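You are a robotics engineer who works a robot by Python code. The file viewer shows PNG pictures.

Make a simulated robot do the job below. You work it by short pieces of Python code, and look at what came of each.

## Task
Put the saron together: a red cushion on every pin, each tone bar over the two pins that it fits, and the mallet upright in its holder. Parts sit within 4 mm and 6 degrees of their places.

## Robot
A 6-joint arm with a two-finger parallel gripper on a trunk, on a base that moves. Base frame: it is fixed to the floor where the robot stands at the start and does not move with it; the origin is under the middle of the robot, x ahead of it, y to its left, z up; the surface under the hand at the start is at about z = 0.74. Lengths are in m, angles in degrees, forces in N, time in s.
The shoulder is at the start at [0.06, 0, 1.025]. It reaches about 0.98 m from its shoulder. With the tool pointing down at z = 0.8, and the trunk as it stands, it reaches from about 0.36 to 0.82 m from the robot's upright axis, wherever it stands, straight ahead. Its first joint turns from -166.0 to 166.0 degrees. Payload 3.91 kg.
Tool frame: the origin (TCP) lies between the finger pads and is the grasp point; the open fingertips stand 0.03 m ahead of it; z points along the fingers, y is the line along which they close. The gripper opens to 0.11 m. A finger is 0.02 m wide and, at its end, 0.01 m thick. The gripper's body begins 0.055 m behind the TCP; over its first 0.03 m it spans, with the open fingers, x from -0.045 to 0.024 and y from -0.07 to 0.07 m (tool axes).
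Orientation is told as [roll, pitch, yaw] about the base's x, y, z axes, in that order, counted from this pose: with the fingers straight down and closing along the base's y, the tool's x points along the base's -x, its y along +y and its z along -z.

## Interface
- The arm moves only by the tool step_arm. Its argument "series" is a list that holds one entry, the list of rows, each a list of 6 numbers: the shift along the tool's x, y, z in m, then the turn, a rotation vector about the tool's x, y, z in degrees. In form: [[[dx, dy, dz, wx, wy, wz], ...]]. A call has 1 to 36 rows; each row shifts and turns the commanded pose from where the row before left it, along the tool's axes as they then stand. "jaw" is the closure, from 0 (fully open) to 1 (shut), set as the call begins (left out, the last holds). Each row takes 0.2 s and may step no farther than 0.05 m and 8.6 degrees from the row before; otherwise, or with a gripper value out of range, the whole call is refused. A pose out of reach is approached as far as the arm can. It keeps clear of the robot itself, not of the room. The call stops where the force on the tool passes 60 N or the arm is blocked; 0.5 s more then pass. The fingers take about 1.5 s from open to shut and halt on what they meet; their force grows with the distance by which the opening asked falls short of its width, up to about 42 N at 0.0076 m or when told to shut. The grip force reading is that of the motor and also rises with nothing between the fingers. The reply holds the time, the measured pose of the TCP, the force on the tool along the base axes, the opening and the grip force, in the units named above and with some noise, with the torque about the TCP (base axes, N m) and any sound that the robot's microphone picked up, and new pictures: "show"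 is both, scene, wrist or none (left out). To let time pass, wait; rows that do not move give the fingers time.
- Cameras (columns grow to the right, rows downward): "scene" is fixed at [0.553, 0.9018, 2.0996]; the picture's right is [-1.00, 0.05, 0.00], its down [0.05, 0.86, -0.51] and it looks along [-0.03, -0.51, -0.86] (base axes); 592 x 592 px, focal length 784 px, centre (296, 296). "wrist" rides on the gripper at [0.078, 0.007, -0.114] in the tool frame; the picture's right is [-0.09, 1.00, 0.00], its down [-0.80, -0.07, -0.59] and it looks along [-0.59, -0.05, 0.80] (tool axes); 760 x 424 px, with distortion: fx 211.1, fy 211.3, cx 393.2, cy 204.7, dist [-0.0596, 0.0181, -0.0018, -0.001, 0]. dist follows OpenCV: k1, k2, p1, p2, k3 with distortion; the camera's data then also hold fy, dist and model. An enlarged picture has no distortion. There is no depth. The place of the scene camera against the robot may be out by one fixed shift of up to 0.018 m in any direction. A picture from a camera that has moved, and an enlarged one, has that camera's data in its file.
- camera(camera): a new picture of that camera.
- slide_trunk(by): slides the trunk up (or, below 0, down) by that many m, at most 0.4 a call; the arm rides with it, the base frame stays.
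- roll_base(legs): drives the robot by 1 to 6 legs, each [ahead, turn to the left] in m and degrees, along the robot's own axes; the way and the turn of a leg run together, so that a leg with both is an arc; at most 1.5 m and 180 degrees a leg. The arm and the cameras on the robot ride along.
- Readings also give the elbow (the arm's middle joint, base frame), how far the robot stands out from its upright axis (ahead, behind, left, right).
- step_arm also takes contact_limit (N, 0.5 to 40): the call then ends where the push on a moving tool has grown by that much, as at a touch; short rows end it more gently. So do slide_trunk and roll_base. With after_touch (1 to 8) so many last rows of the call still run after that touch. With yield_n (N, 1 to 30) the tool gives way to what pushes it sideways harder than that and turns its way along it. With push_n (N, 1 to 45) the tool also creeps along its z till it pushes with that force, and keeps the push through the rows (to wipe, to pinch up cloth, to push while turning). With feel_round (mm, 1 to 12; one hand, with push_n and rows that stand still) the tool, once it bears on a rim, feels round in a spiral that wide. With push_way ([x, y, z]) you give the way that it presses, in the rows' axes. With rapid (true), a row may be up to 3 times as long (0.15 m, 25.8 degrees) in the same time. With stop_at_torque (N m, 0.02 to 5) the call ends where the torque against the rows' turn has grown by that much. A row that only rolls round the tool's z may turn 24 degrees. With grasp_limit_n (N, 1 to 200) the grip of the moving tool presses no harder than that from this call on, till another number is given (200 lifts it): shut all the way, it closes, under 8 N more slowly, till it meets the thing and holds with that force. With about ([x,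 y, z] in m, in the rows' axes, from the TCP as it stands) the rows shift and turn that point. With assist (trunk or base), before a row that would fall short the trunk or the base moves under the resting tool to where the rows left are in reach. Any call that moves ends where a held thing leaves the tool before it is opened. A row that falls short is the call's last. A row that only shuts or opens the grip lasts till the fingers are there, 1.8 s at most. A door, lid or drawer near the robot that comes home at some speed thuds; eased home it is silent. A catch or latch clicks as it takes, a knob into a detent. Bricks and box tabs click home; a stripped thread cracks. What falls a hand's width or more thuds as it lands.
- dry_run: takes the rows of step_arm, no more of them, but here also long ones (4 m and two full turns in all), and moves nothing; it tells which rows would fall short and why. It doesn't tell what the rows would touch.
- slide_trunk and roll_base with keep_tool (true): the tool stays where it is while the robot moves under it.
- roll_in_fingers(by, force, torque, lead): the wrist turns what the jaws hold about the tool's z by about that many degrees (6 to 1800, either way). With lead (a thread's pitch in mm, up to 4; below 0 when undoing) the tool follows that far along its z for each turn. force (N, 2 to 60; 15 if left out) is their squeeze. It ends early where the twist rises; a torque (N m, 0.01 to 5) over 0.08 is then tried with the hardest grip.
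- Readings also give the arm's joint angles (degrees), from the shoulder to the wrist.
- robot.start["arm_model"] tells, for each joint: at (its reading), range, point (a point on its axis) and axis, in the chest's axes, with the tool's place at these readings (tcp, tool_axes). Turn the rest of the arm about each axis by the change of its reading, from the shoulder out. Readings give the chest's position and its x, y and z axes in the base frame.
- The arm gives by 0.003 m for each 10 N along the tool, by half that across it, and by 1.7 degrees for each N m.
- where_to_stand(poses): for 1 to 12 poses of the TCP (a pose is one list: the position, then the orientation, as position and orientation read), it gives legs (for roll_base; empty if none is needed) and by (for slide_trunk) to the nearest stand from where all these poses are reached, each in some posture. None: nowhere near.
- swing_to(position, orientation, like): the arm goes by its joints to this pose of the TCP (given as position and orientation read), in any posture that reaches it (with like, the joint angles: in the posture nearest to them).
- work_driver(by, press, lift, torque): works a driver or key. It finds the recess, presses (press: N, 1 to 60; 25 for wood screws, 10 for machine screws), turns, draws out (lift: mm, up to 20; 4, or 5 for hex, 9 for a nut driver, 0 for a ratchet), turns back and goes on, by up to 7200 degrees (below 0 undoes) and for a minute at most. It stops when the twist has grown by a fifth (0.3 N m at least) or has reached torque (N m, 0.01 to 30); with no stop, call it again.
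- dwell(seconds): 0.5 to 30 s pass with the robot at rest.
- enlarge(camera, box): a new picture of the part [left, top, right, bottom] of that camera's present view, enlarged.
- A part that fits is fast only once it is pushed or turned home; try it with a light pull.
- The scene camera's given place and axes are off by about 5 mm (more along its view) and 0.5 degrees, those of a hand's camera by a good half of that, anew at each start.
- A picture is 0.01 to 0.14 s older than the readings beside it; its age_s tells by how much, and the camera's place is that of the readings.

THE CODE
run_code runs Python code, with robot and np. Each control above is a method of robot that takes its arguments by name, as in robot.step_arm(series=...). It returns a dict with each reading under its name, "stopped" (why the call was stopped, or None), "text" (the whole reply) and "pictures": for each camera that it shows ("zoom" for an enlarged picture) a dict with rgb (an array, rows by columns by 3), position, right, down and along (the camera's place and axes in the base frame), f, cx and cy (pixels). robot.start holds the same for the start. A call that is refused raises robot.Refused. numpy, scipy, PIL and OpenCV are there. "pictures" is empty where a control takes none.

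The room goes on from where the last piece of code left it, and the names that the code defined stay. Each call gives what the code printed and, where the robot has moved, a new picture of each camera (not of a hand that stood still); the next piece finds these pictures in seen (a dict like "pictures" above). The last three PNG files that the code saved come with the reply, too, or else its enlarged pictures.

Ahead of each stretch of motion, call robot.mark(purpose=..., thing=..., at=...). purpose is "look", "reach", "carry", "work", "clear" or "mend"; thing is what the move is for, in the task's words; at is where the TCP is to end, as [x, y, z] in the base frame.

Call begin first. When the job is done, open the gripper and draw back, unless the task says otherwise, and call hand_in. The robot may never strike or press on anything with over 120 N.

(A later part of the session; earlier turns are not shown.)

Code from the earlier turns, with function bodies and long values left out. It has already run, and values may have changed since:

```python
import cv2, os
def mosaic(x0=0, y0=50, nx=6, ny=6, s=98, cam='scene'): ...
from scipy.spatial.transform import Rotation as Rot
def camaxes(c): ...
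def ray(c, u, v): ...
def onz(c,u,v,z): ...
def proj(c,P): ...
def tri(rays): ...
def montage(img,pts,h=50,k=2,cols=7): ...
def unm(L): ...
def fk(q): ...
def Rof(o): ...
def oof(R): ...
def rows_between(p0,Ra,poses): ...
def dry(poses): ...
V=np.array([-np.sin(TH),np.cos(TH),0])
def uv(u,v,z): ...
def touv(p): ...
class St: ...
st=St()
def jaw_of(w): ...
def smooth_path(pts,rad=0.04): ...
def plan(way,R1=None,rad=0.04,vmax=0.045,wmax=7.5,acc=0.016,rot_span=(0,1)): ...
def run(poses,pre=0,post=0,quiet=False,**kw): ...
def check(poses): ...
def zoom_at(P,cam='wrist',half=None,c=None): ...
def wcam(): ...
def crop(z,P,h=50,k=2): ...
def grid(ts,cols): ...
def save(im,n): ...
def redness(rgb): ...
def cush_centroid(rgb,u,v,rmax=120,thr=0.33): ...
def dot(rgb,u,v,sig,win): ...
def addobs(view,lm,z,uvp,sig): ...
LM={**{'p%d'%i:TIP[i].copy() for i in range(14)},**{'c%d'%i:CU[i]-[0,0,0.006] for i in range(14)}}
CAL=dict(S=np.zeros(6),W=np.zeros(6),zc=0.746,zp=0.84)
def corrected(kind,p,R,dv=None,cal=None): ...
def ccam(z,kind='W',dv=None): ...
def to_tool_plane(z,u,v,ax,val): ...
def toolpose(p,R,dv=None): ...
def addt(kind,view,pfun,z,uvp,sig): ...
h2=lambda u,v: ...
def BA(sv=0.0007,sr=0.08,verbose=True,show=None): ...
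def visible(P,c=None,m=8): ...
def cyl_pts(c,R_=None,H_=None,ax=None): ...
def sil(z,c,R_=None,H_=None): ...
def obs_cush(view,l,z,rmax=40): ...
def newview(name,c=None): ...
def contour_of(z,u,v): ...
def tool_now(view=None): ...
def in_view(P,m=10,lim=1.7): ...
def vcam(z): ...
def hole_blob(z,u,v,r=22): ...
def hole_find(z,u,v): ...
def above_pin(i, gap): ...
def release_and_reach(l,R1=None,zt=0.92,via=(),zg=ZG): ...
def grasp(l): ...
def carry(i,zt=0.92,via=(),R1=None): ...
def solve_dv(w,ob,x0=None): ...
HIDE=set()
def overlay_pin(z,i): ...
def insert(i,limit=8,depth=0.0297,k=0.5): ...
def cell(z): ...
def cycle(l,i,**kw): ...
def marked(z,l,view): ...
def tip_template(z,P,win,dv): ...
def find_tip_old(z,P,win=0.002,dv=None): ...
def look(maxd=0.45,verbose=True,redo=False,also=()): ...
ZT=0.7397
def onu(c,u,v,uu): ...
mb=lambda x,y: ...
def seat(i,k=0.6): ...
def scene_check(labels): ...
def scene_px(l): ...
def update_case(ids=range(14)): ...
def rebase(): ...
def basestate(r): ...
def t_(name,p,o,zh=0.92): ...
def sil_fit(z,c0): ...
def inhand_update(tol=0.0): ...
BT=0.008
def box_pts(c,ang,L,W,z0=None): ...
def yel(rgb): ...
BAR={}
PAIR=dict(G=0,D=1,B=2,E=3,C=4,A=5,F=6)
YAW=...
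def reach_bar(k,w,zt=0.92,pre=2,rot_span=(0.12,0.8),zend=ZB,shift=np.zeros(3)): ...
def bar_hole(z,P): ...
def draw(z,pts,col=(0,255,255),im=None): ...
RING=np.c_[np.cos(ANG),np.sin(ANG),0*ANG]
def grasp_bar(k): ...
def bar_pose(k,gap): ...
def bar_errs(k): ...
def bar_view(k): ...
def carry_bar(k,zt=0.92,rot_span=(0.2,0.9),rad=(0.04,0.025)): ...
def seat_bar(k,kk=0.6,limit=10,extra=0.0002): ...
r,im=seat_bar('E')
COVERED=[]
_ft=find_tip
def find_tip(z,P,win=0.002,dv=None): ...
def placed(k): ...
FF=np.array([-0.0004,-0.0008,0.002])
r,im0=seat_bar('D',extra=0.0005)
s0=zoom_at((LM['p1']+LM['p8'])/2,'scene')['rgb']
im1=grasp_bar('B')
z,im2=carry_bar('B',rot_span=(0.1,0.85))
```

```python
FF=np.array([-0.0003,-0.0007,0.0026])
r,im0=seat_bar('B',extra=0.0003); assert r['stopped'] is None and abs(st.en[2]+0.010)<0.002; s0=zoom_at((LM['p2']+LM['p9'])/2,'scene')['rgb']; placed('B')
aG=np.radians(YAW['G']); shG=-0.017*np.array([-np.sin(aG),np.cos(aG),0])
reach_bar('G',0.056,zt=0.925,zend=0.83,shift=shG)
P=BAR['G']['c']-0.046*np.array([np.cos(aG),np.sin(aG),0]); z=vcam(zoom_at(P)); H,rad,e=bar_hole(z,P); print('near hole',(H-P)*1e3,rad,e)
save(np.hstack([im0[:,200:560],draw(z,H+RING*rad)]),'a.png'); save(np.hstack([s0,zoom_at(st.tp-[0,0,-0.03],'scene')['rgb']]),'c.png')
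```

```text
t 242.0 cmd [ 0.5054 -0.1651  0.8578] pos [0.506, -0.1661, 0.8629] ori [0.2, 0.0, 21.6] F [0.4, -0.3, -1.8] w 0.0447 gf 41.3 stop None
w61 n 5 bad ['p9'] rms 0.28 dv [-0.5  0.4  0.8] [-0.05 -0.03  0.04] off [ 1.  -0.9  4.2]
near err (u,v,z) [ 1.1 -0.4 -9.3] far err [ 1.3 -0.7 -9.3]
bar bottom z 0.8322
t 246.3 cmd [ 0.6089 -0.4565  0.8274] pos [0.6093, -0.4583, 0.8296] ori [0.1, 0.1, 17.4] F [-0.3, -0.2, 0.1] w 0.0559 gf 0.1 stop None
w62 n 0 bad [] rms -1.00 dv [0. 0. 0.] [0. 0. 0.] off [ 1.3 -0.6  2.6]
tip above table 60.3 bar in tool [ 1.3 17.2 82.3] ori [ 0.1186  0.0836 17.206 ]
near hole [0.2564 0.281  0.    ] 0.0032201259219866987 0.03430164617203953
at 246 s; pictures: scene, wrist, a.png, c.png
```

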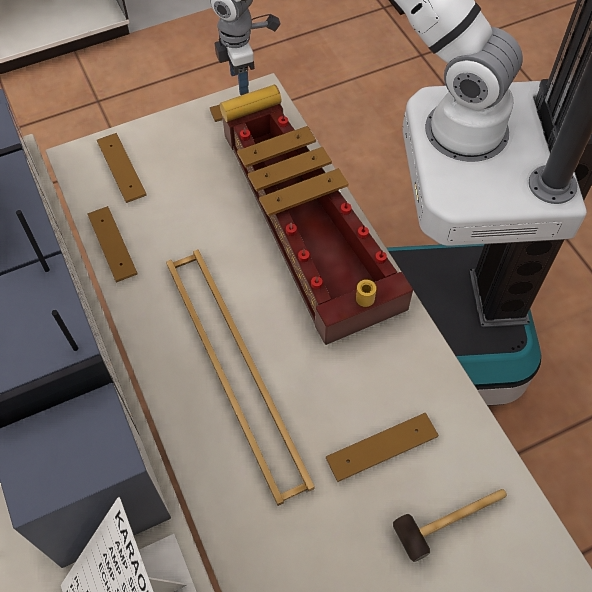

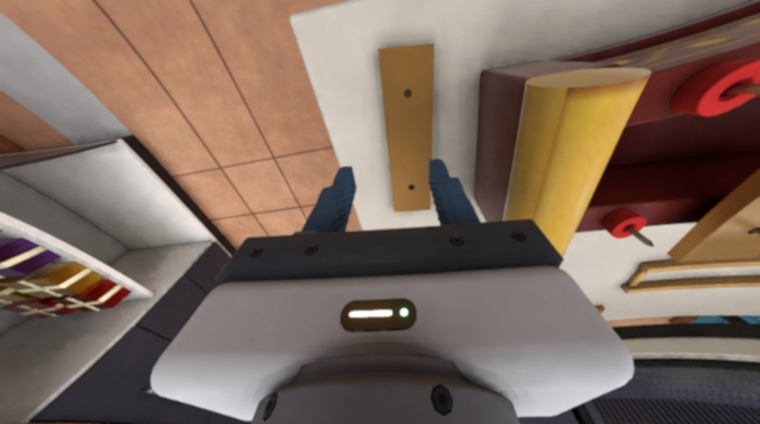

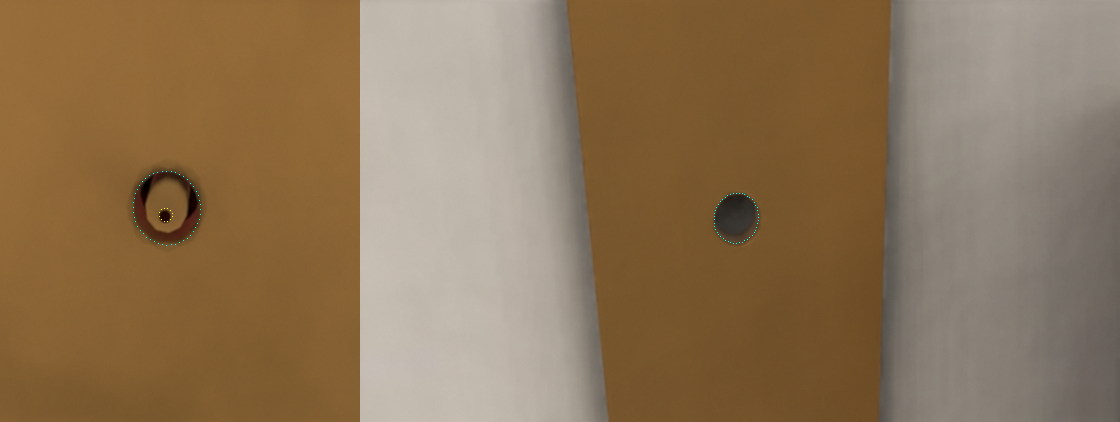

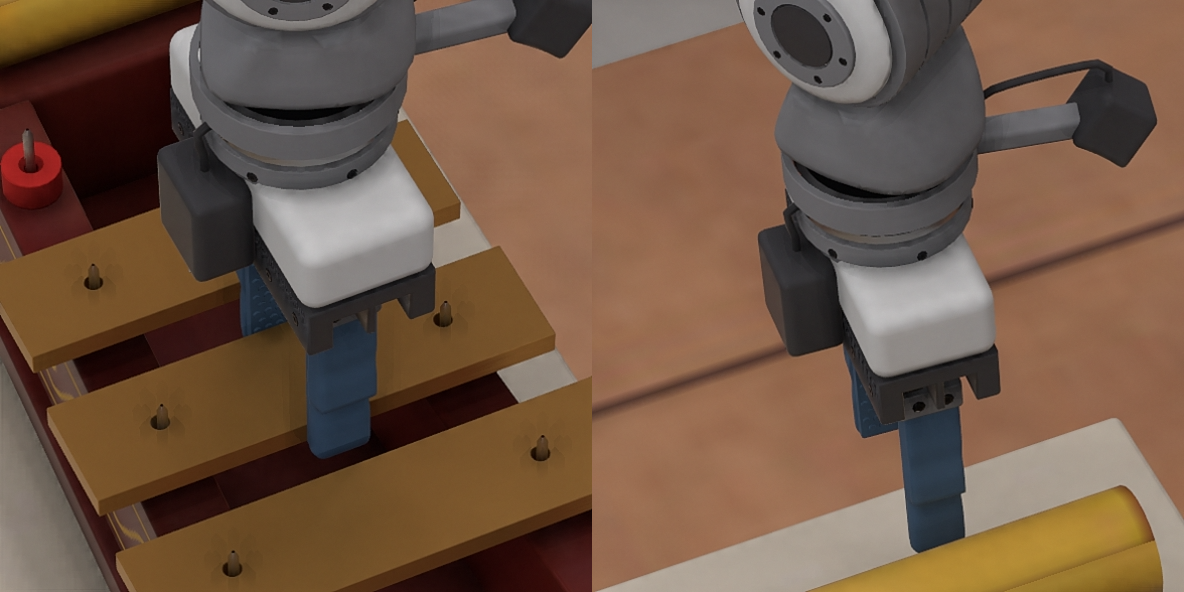

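```python
off=FF+0.6*(st.off-FF)
tgt=np.r_[BAR['G']['c'][:2]+[0.0002,0.0002],ZT+0.0314]+shG-off; R1=Rof([0,0,YAW['G']-0.4]); n=13
r=run([(st.p+(tgt-st.p)*np.array([min(1,(j+1)/4)]*2+[(j+1)/n]),R1) for j in range(n)],jaw=jaw_of(0.088),contact_limit=6)
look(); print('tip above table %.1f'%((st.tp[2]-0.03-ZT)*1e3),'bar in tool',np.round(st.tR.T@(BAR['G']['c']-st.tp)*1e3,1))
assert r['stopped'] is None
im1=grasp_bar('G'); st.hole[0]-=0.0003; save(im1,'a.png')
```

```text
t 249.3 cmd [ 0.6081 -0.4564  0.7685] pos [0.61, -0.4553, 0.7715] ori [0.2, 0.1, 16.8] F [0.4, -0.2, 0.0] w 0.0878 gf 0.1 stop None
w63 n 0 bad [] rms -1.00 dv [0. 0. 0.] [0. 0. 0.] off [1.8 0.1 3. ]
tip above table 1.9 bar in tool [ 1.5 16.4 23.9]
t 250.8 cmd [ 0.6081 -0.4564  0.7685] pos [0.6099, -0.4552, 0.771] ori [0.2, 0.1, 16.8] F [-0.4, 0.4, -0.6] w 0.0423 gf 42.1 stop None
w64 n 0 bad [] rms -1.00 dv [0. 0. 0.] [0. 0. 0.] off [1.7 0.2 2.5]
hole in tool [46.8263 -0.0589 23.5557] expected x 46.0 rad 3.15 e 0.04
at 251 s; pictures: scene, wrist, a.png
```

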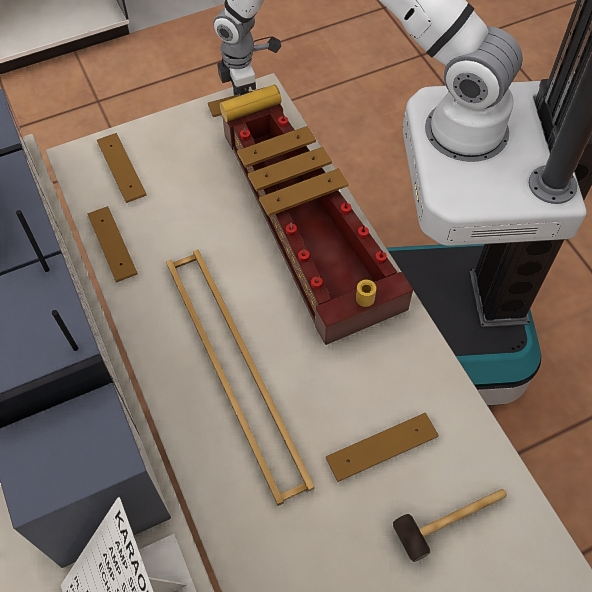

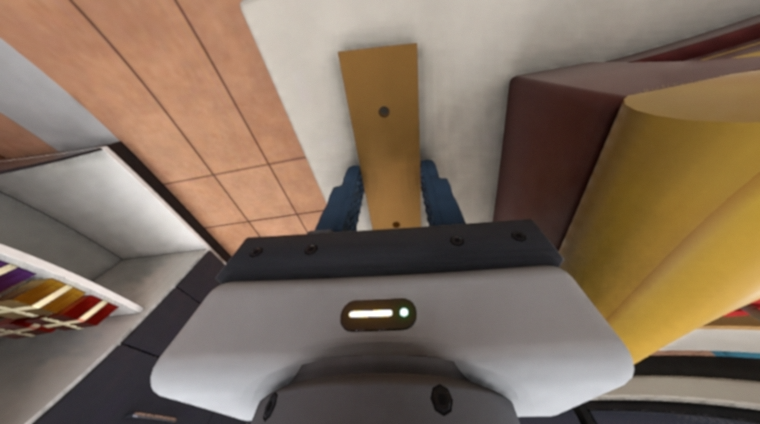

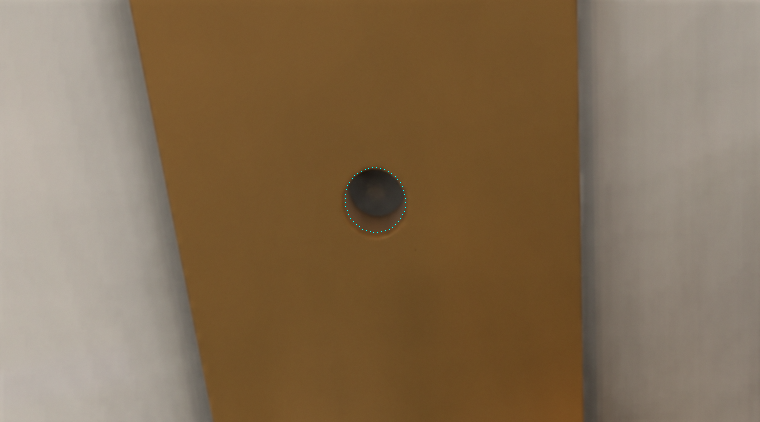

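```python
FF=np.array([0.0007,-0.0005,0.003])
z,im2=carry_bar('G',zt=0.928,rad=(0.03,0.025))
assert st.nok>=2
r,im0=seat_bar('G',extra=0.0003); s0=zoom_at((LM['p0']+LM['p7'])/2,'scene')['rgb']
save(np.hstack([im2[:,200:560],im0[:,200:560]]),'a.png'); save(s0,'c.png')
```

```text
t 253.9 cmd [ 0.5567 -0.2908  0.886 ] pos [0.5572, -0.2921, 0.8885] ori [0.0, -0.1, 21.9] F [0.8, 0.4, -4.6] w 0.0423 gf 41.9 stop None
w65 n 6 bad [] rms 0.47 dv [-0.5  1.4  0.3] [-0.02 -0.   -0.01] off [-0.1 -1.4  3.1]
near err (u,v,z) [-1.  -0.4 16. ] far err [-1.  -0.6 16.1]
t 255.9 cmd [ 0.5572 -0.2904  0.8597] pos [0.5581, -0.2913, 0.8639] ori [-0.1, 0.1, 22.5] F [0.1, -0.8, -4.0] w 0.0423 gf 41.8 stop None
w66 n 3 bad ['p7', 'p8'] rms 0.68 dv [ 0.4 -5.2  4.6] [0.   0.01 0.02] off [ 1.3 -5.9  8.9]
near err (u,v,z) [-0.9 -5.2 -4.4] far err [-0.9 -4.7 -4.5]
bar bottom z 0.8370
at 256 s; pictures: scene, wrist, a.png, c.png
```

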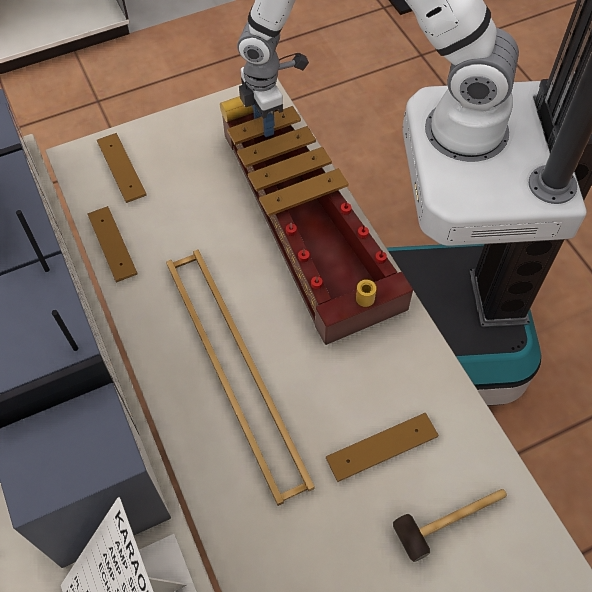

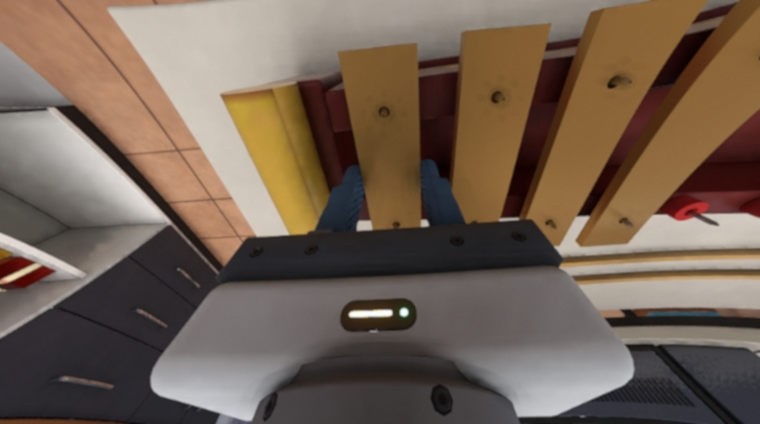

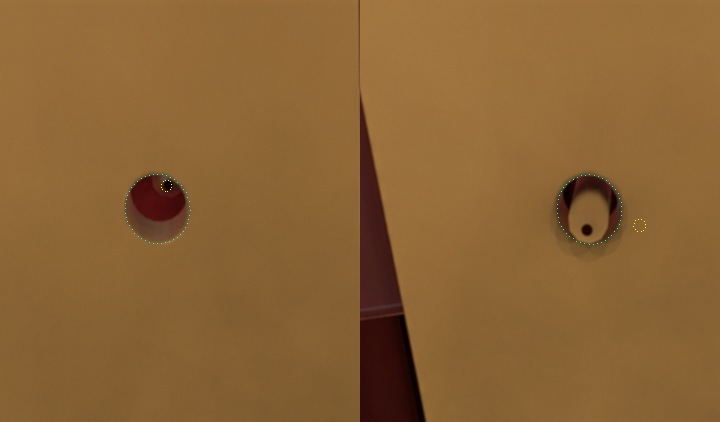

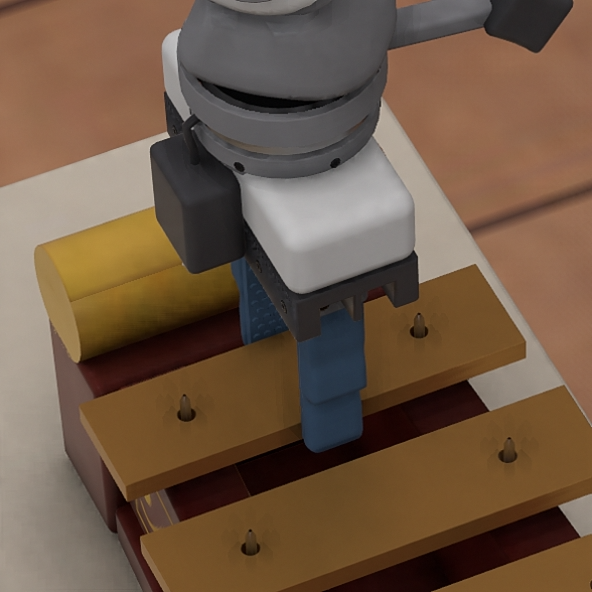

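```python
placed('G'); FF=np.array([0.0004,-0.0007,0.003])
reach_bar('A',0.060,rot_span=(0.12,0.85)); im1=grasp_bar('A'); st.hole[0]-=0.0003
z,im2=carry_bar('A',rot_span=(0.15,0.85)); save(np.hstack([im1[:,200:560],im2[:,200:560]]),'a.png')
save(grid([marked(vcam(st.zs[l]),l,st.view) for l in st.zs],6),'b.png')
save(zoom_at((LM['p5']+LM['p12'])/2,'scene')['rgb'],'c.png')
```

```text
t 261.1 cmd [ 0.8838 -0.2703  0.7677] pos [0.8839, -0.2705, 0.7719] ori [-0.1, 0.1, -67.0] F [0.8, -0.3, 0.9] w 0.0605 gf 0.2 stop None
w67 n 0 bad [] rms -1.00 dv [0. 0. 0.] [0. 0. 0.] off [0.5 0.2 3.3]
tip above table 1.3 bar in tool [-0.7 -0.3 23.3] ori [ -0.1967  -0.0684 -67.1072]
t 262.6 cmd [ 0.8838 -0.2703  0.7677] pos [0.8841, -0.2706, 0.7719] ori [-0.1, 0.1, -67.0] F [0.1, 0.2, -0.2] w 0.0482 gf 41.9 stop None
w68 n 0 bad [] rms -1.00 dv [0. 0. 0.] [0. 0. 0.] off [0.7 0.1 3.2]
hole in tool [64.6849  0.0117 23.1389] expected x 65.9501641553494 rad 3.18 e 0.03
t 267.1 cmd [0.4287 0.024  0.8856] pos [0.4279, 0.0228, 0.8877] ori [-0.2, 0.0, 22.0] F [-0.1, 0.2, -7.5] w 0.0482 gf 42.8 stop None
w69 n 4 bad [] rms 0.34 dv [-0.2  0.1  0.3] [-0.   -0.    0.08] off [-1.2 -1.   1.4]
near err (u,v,z) [-1.7  0.1 14.4] far err [-1.5  0.3 14.5]
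at 267 s; pictures: scene, wrist, a.png, b.png, c.png
```

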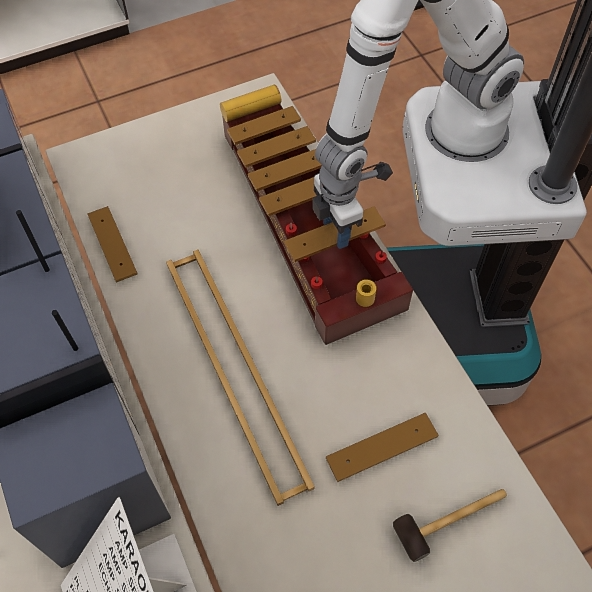

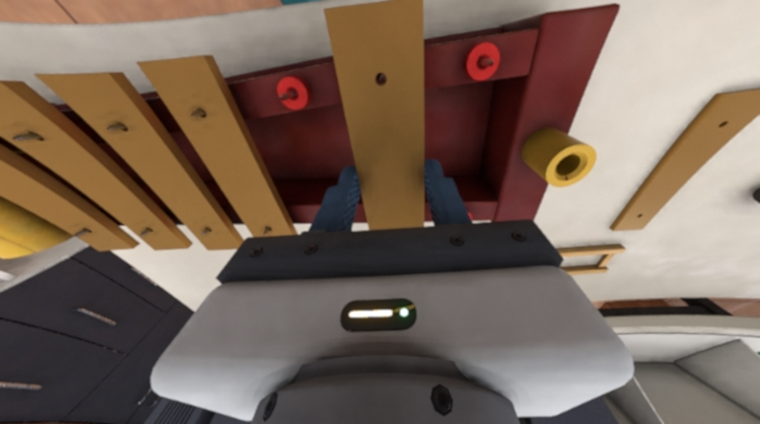

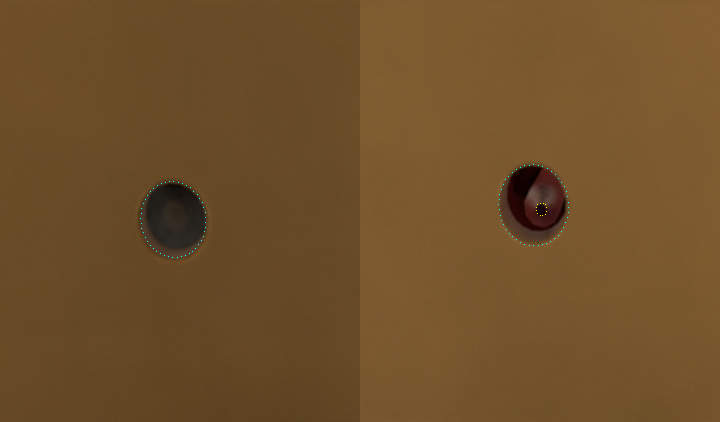

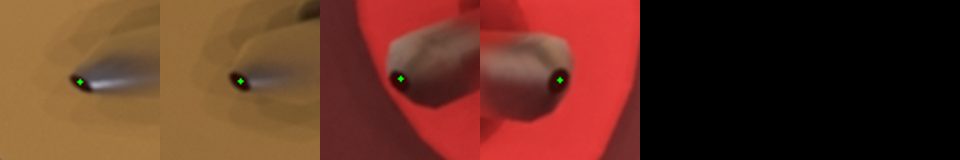

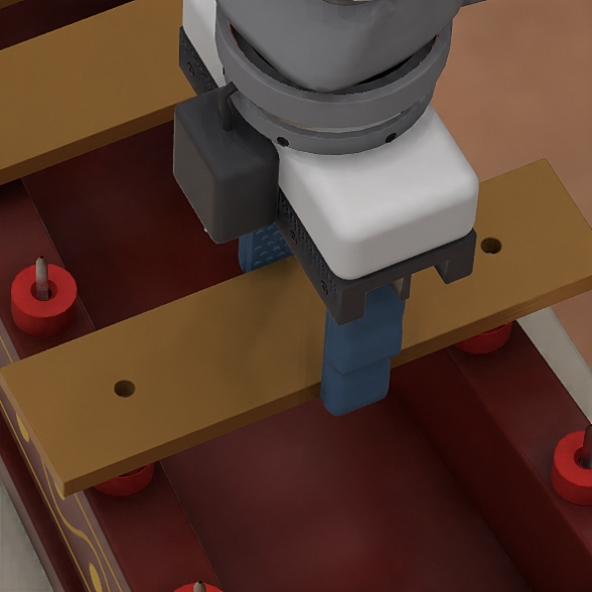

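```python
HOLD=np.array([0.3794,0.1506,0.8595]); HV=[vcam(zoom_at(HOLD))]
placed('A')
r,im0=seat_bar('A',kk=0.7,limit=12,extra=0.0004); s0=zoom_at((LM['p5']+LM['p12'])/2,'scene')['rgb']
save(im0,'a.png'); save(s0,'c.png')
assert r['stopped'] is None and abs(st.en[2]+0.010)<0.002
HV.append(vcam(zoom_at(HOLD)))
FF=np.array([0.0,-0.0006,0.0027])
reach_bar('C',0.061,rot_span=(0.12,0.85)); im1=grasp_bar('C'); st.hole[0]-=0.0003
FF=np.array([-0.0003,-0.0008,0.0024])
z,im2=carry_bar('C',rot_span=(0.15,0.85)); save(np.hstack([im0[:,200:560],im1[:,200:560],im2[:,200:560]]),'a.png')
save(np.hstack([s0,zoom_at((LM['p4']+LM['p11'])/2,'scene')['rgb']]),'c.png')
```

```text
t 268.9 cmd [0.4297 0.0243 0.8603] pos [0.4279, 0.0229, 0.8632] ori [-0.2, 0.0, 22.0] F [0.5, -0.9, -4.7] w 0.0482 gf 41.5 stop None
w70 n 5 bad [] rms 0.31 dv [0.1 0.7 1.2] [ 0.05  0.03 -0.01] off [-0.9 -1.9  3. ]
near err (u,v,z) [-0.6 -0.8 -9.3] far err [-0.4 -0.8 -9.3]
bar bottom z 0.8321
t 274.6 cmd [ 0.8918 -0.0615  0.768 ] pos [0.892, -0.0616, 0.7714] ori [-0.3, 0.0, -67.5] F [-0.6, 0.9, 1.1] w 0.0615 gf 0.1 stop None
w71 n 0 bad [] rms -1.00 dv [0. 0. 0.] [0. 0. 0.] off [-0.4  1.1  3.6]
tip above table 1.9 bar in tool [-1.8 -0.2 23.9] ori [ -0.2696   0.1293 -67.6256]
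t 275.7 cmd [ 0.8918 -0.0615  0.768 ] pos [0.8915, -0.0616, 0.7713] ori [-0.1, -0.1, -67.6] F [-2.2, -1.9, 2.2] w 0.0474 gf 42.1 stop None
w72 n 0 bad [] rms -1.00 dv [0. 0. 0.] [0. 0. 0.] off [-1.2  0.9  3.7]
hole in tool [60.853   0.1287 24.0185] expected x 61.98640659441449 rad 3.11 e 0.04
t 280.3 cmd [ 0.4547 -0.0389  0.8871] pos [0.4537, -0.0415, 0.891] ori [-0.1, 0.1, 22.2] F [0.1, -0.6, -7.1] w 0.0474 gf 42.0 stop None
w73 n 5 bad [] rms 0.30 dv [ 1.  -0.4  0.1] [ 0.05  0.04 -0.02] off [-1.2 -2.1  3.4]
near err (u,v,z) [-1.5 -1.  17.2] far err [-1.3 -0.7 16.7]
at 280 s; pictures: scene, wrist, a.png, c.png
```

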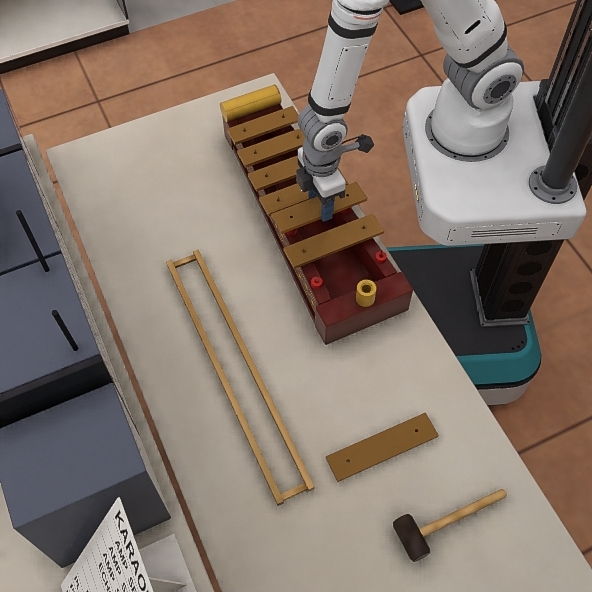

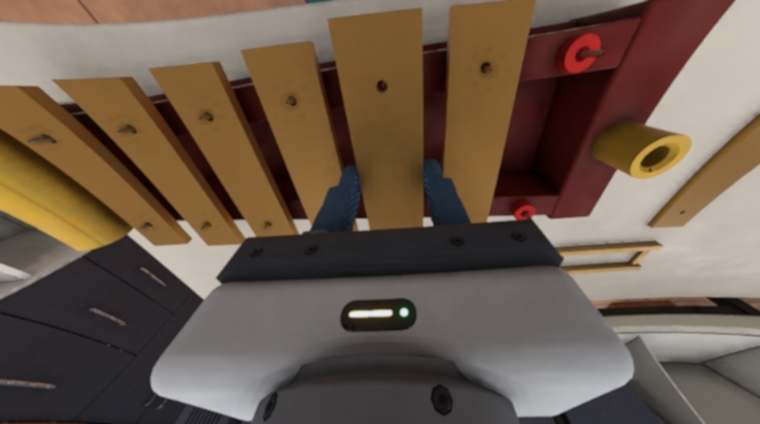

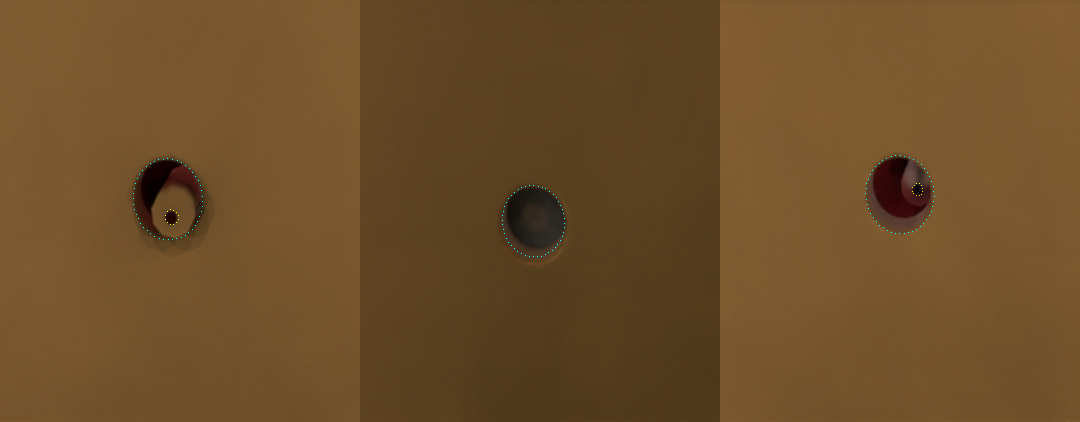

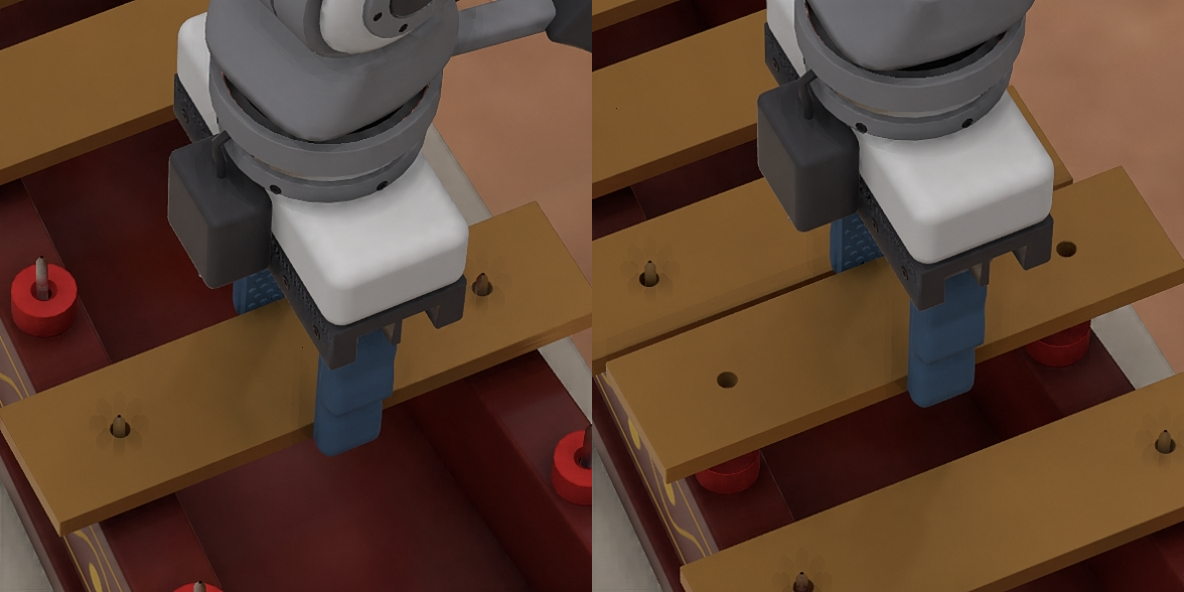

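```python
HV.append(vcam(zoom_at(HOLD)))
placed('C')
r,im0=seat_bar('C',kk=0.75,limit=12,extra=0.0005); s0=zoom_at((LM['p4']+LM['p11'])/2,'scene')['rgb']
save(im0,'a.png'); save(s0,'c.png')
assert r['stopped'] is None and abs(st.en[2]+0.010)<0.002
FF=np.array([-0.0006,-0.001,0.003])
reach_bar('F',0.0585,rot_span=(0.12,0.85)); im1=grasp_bar('F'); st.hole[0]-=0.0003
zM2=vcam(robot.enlarge(camera='wrist',box=[480,60,760,216])['pictures']['zoom'])
save(np.hstack([im0[:,200:560],im1[:,200:560]]),'a.png'); save(cv2.resize(zM2['rgb'],None,fx=2,fy=2),'b.png')
```

```text
t 282.1 cmd [ 0.4555 -0.0379  0.8598] pos [0.4555, -0.0394, 0.8641] ori [-0.1, 0.0, 22.2] F [-1.0, 0.5, -5.6] w 0.0474 gf 41.9 stop None
w74 n 6 bad [] rms 0.23 dv [1.3 1.2 0.2] [-0.04  0.01  0.02] off [-0.3 -0.9  4. ]
near err (u,v,z) [ 0.8  0.4 -9.4] far err [ 1.1  0.7 -9.9]
bar bottom z 0.8318
t 286.8 cmd [0.3709 0.4202 0.7677] pos [0.3671, 0.4187, 0.7709] ori [0.2, -0.3, 21.5] F [0.3, 1.1, 0.4] w 0.0582 gf 0.1 stop None
w75 n 0 bad [] rms -1.00 dv [0. 0. 0.] [0. 0. 0.] off [-3.2 -0.4  2.8]
tip above table 0.8 bar in tool [-2.2 -1.5 22.8] ori [ 0.0162 -0.1121 21.2793]
t 288.2 cmd [0.3709 0.4202 0.7677] pos [0.3674, 0.4184, 0.7704] ori [0.2, -0.2, 21.5] F [0.1, -1.4, 0.1] w 0.0498 gf 42.2 stop None
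w76 n 0 bad [] rms -1.00 dv [0. 0. 0.] [0. 0. 0.] off [-2.9 -0.6  2.3]
hole in tool [67.7812  0.3504 22.2084] expected x 70.01672046089354 rad 3.15 e 0.04
at 288 s; pictures: scene, wrist, c.png, a.png, b.png
```

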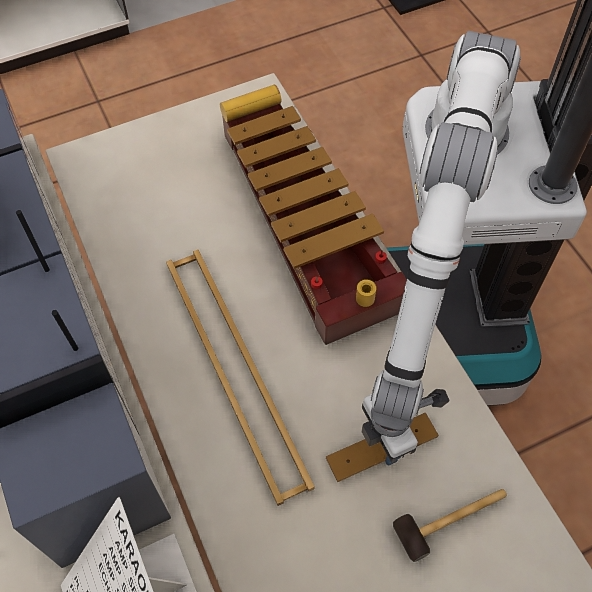

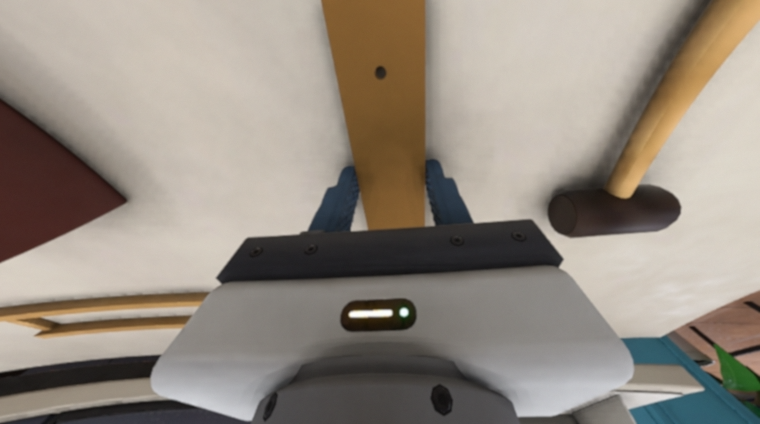

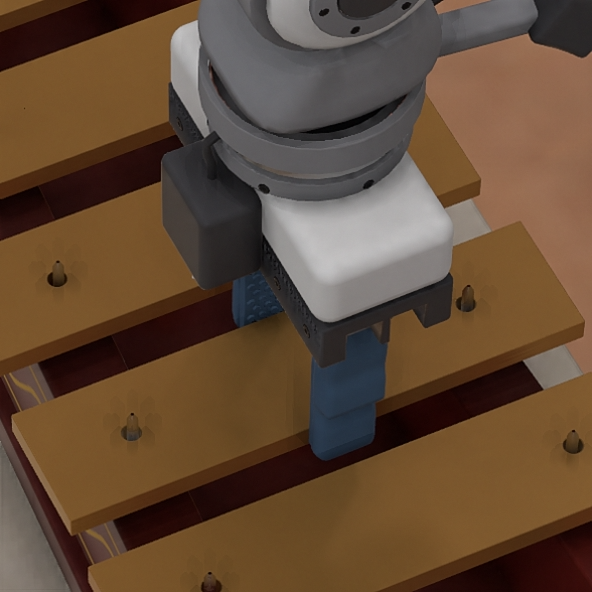

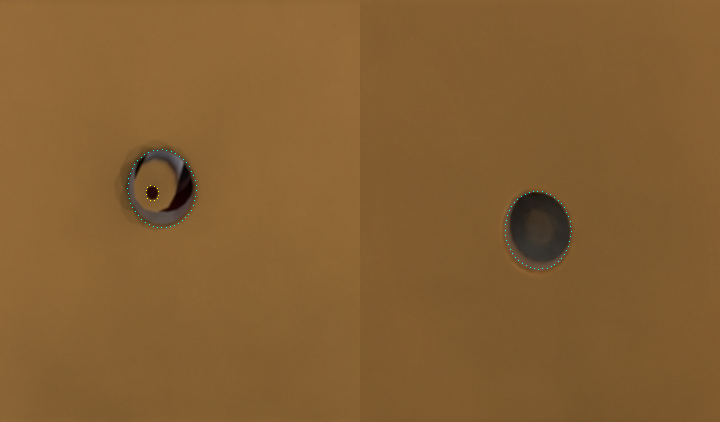

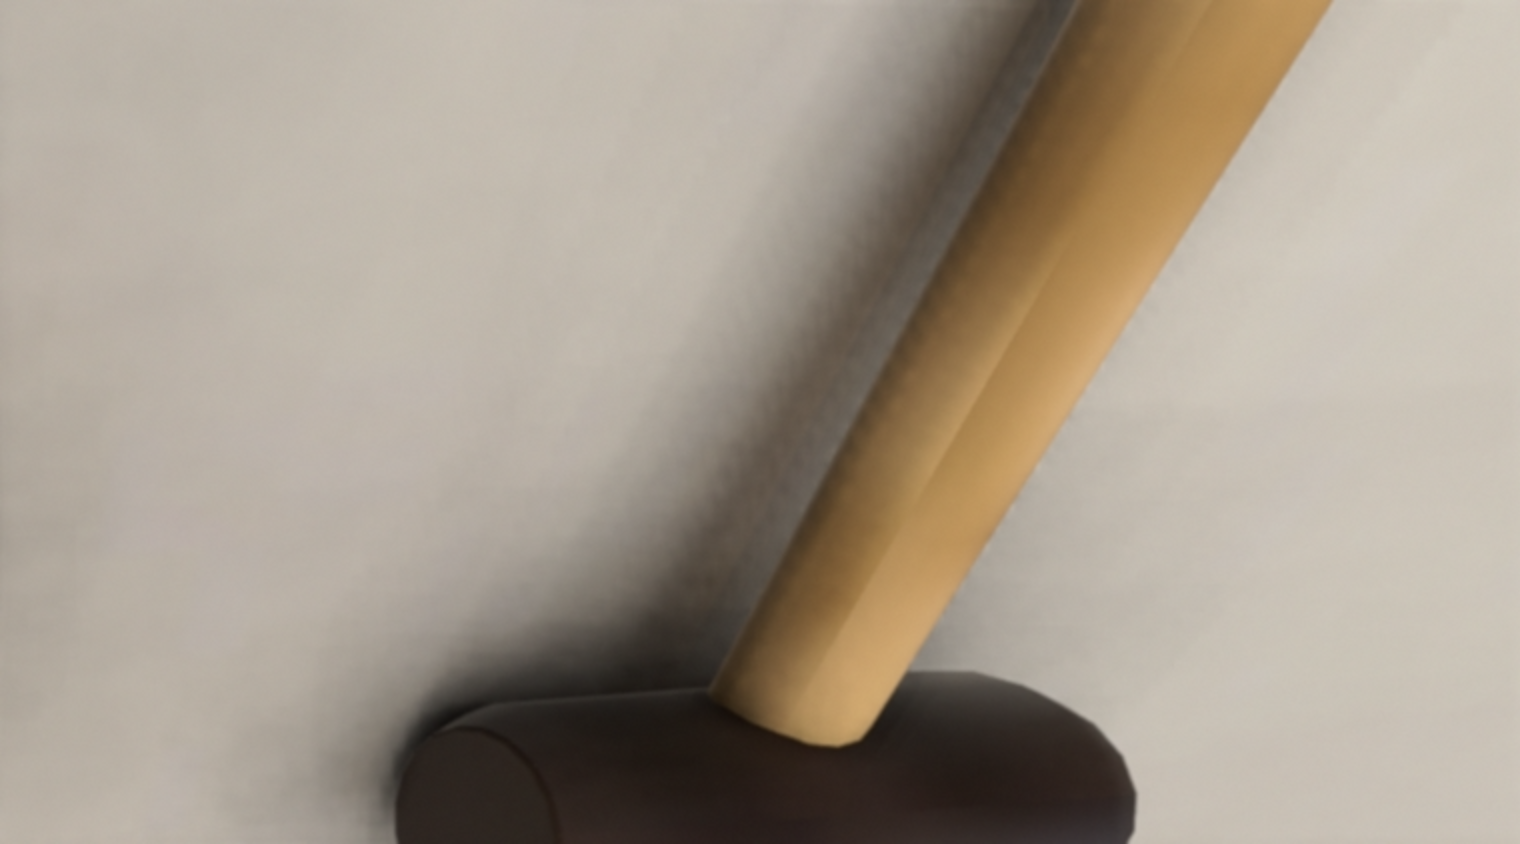

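```python
FF=np.array([-0.001,-0.001,0.003])
z,im2=carry_bar('F',zt=0.925); save(im2,'a.png')
HV.append(vcam(zoom_at(HOLD)))
save(grid([marked(vcam(st.zs[l]),l,st.view) for l in st.zs],6),'b.png')
save(zoom_at((LM['p6']+LM['p13'])/2,'scene')['rgb'],'c.png')
```

```text
t 291.9 cmd [0.4039 0.087  0.8847] pos [0.4024, 0.085, 0.8904] ori [0.1, -0.1, 22.1] F [0.8, 0.9, -7.9] w 0.0498 gf 41.6 stop None
w77 n 3 bad ['p10', 'p11'] rms 0.36 dv [-0.7  2.1 -0.5] [-0.01 -0.01 -0.03] off [-1.8 -0.9  6.1]
near err (u,v,z) [-0.8  0.6 18.9] far err [-0.5  0.3 19.4]
at 292 s; pictures: scene, wrist, a.png, b.png, c.png
```

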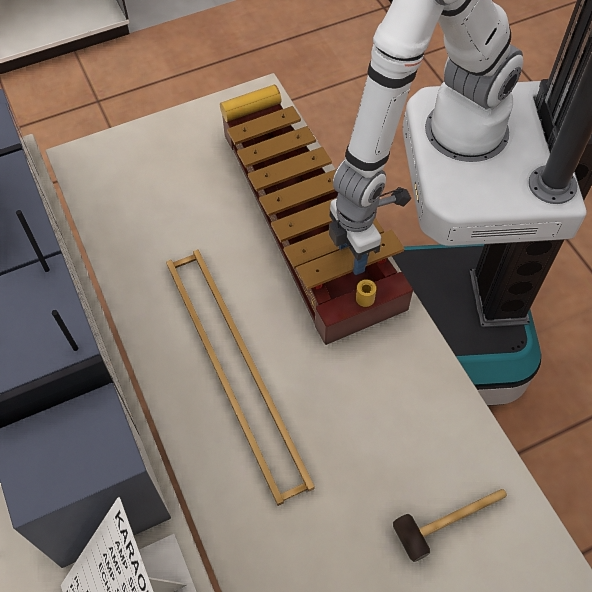

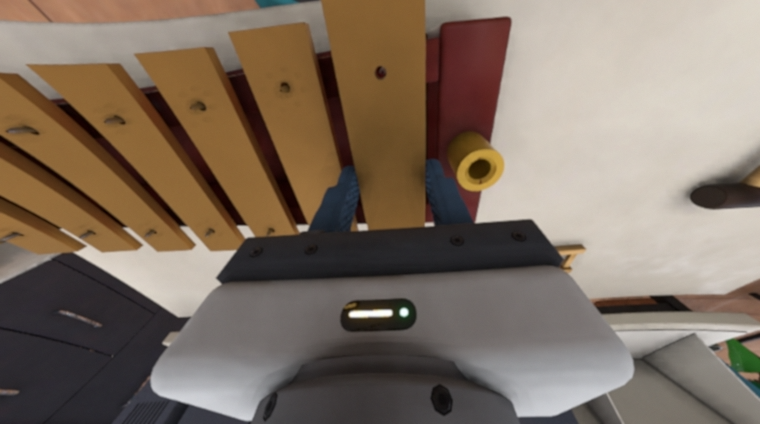

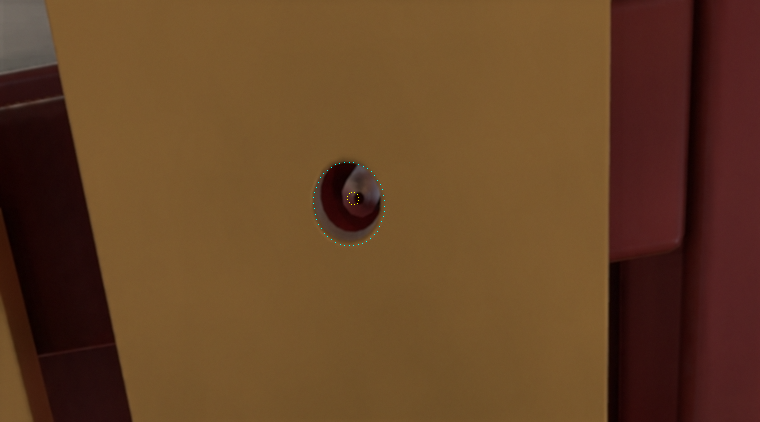

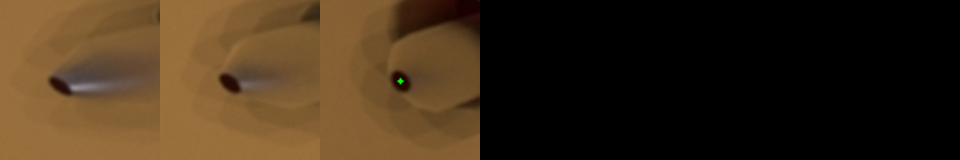

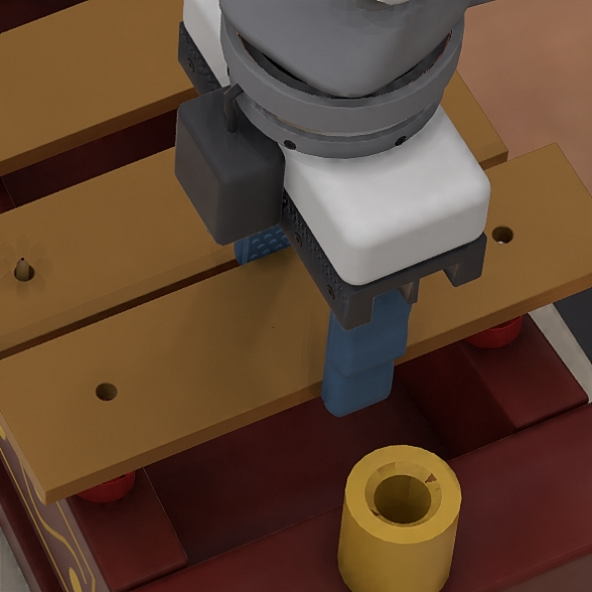

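```python
def find_tip(z,P,win=0.002,dv=None):
    for i in COVERED:
        if np.linalg.norm(P-LM['p%d'%i])<0.003: return find_tip_old(z,P,win*1.15,dv)
    return _ft(z,P,win,dv)
HIDE.update({'p6','p13'}); look(redo=True); HIDE.clear(); bar_errs('F'); z,im2=bar_view('F')
HV[-1]=vcam(zoom_at(HOLD))
save(grid([marked(vcam(st.zs[l]),l,st.view) for l in st.zs],6),'b.png')
assert st.nok==3
placed('F')
r,im0=seat_bar('F',kk=0.75,limit=13,extra=0.0005); s0=zoom_at((LM['p6']+LM['p13'])/2,'scene')['rgb']
save(np.hstack([im2[:,200:560],im0[:,200:560]]),'a.png'); save(s0,'c.png')
```

```text
w77 n 3 bad [] rms 0.20 dv [-0.2  1.2 -2.1] [-0.04 -0.02 -0.02] off [-1.4 -1.7  4.6]
near err (u,v,z) [-0.6 -0.2 17.4] far err [-0.4 -0.6 17.8]
t 293.6 cmd [0.4041 0.0874 0.857 ] pos [0.4028, 0.0869, 0.863] ori [0.1, -0.1, 22.1] F [0.5, -0.4, -4.6] w 0.0498 gf 42.1 stop None
w78 n 4 bad [] rms 0.31 dv [ 0.5 -0.1 -0.5] [0.   0.01 0.01] off [-0.9 -0.8  6. ]
near err (u,v,z) [ 0.4  0.7 -8.9] far err [ 0.7  0.4 -8.6]
bar bottom z 0.8327
at 294 s; pictures: scene, wrist, b.png, a.png, c.png
```

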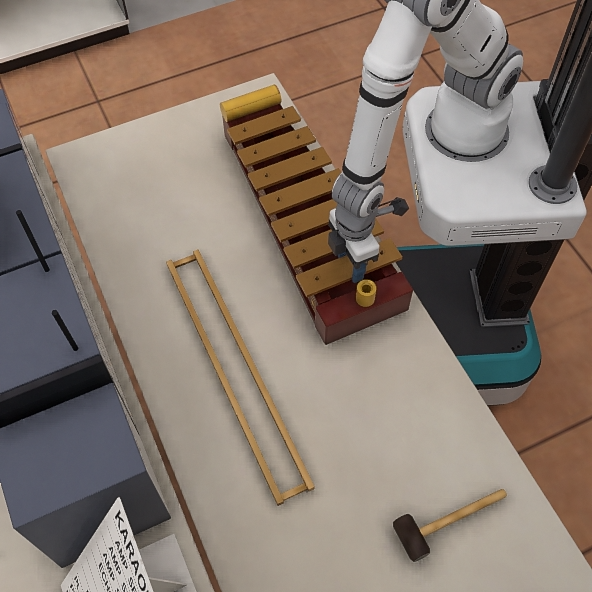

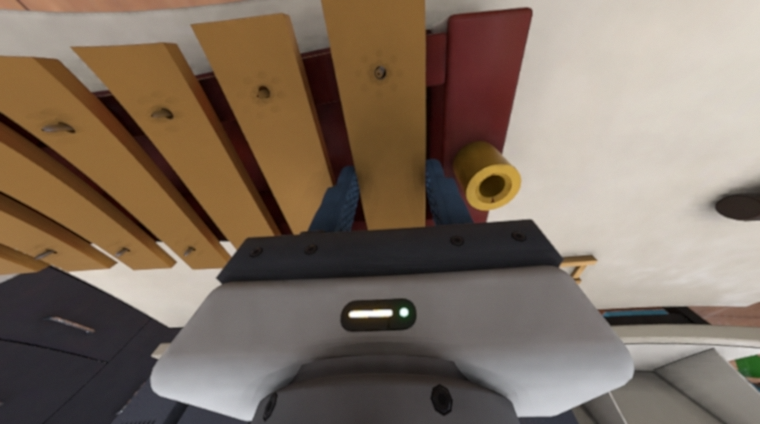

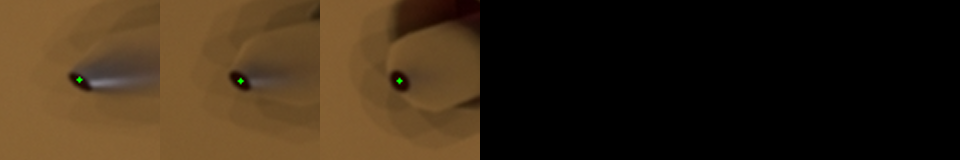

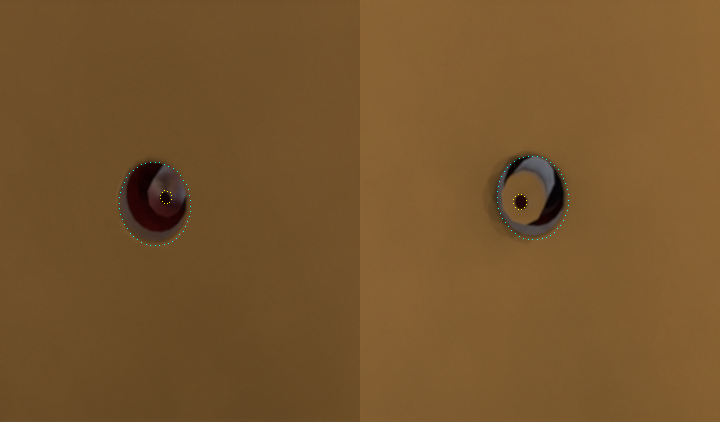

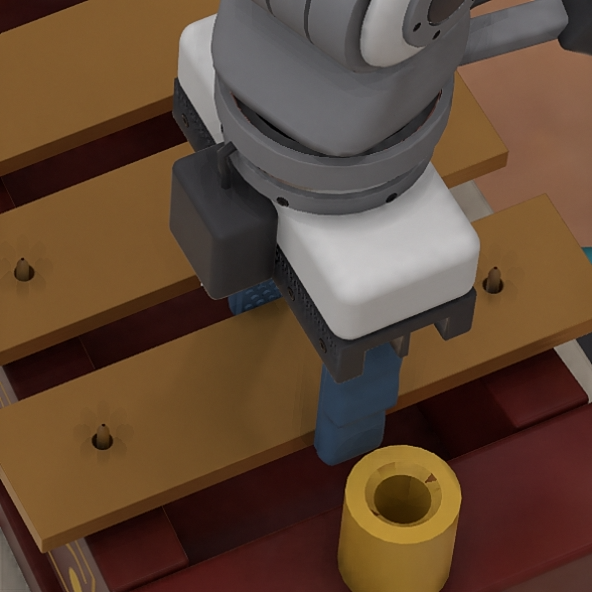

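```python
HV.append(vcam(zoom_at(HOLD))); HS=ccam(zoom_at(HOLD,'scene'),'S')
def circ(z,c,r,col=(0,255,255),im=None): return draw(z,c+RING*r,col,im)
ims=[]
for z in (HV[0],HV[3],HV[4]):
    im=circ(z,HOLD,0.0175); im=circ(z,HOLD-[0,0,0.003],0.0088,(255,0,255),im); ims.append(im[:,170:590])
im=circ(HS,HOLD,0.0175); im=circ(HS,HOLD-[0,0,0.003],0.0088,(255,0,255),im); u,v=proj(HS,HOLD); ims.append(cv2.resize(im[int(v)-105:int(v)+106,int(u)-105:int(u)+105],None,fx=2,fy=2))
save(np.hstack(ims),'a.png')
MS=ccam(robot.enlarge(camera='scene',box=[385,462,515,592])['pictures']['zoom'],'S'); save(cv2.resize(MS['rgb'],None,fx=2,fy=2),'b.png')
```

```text
at 294 s; pictures: a.png, b.png
```

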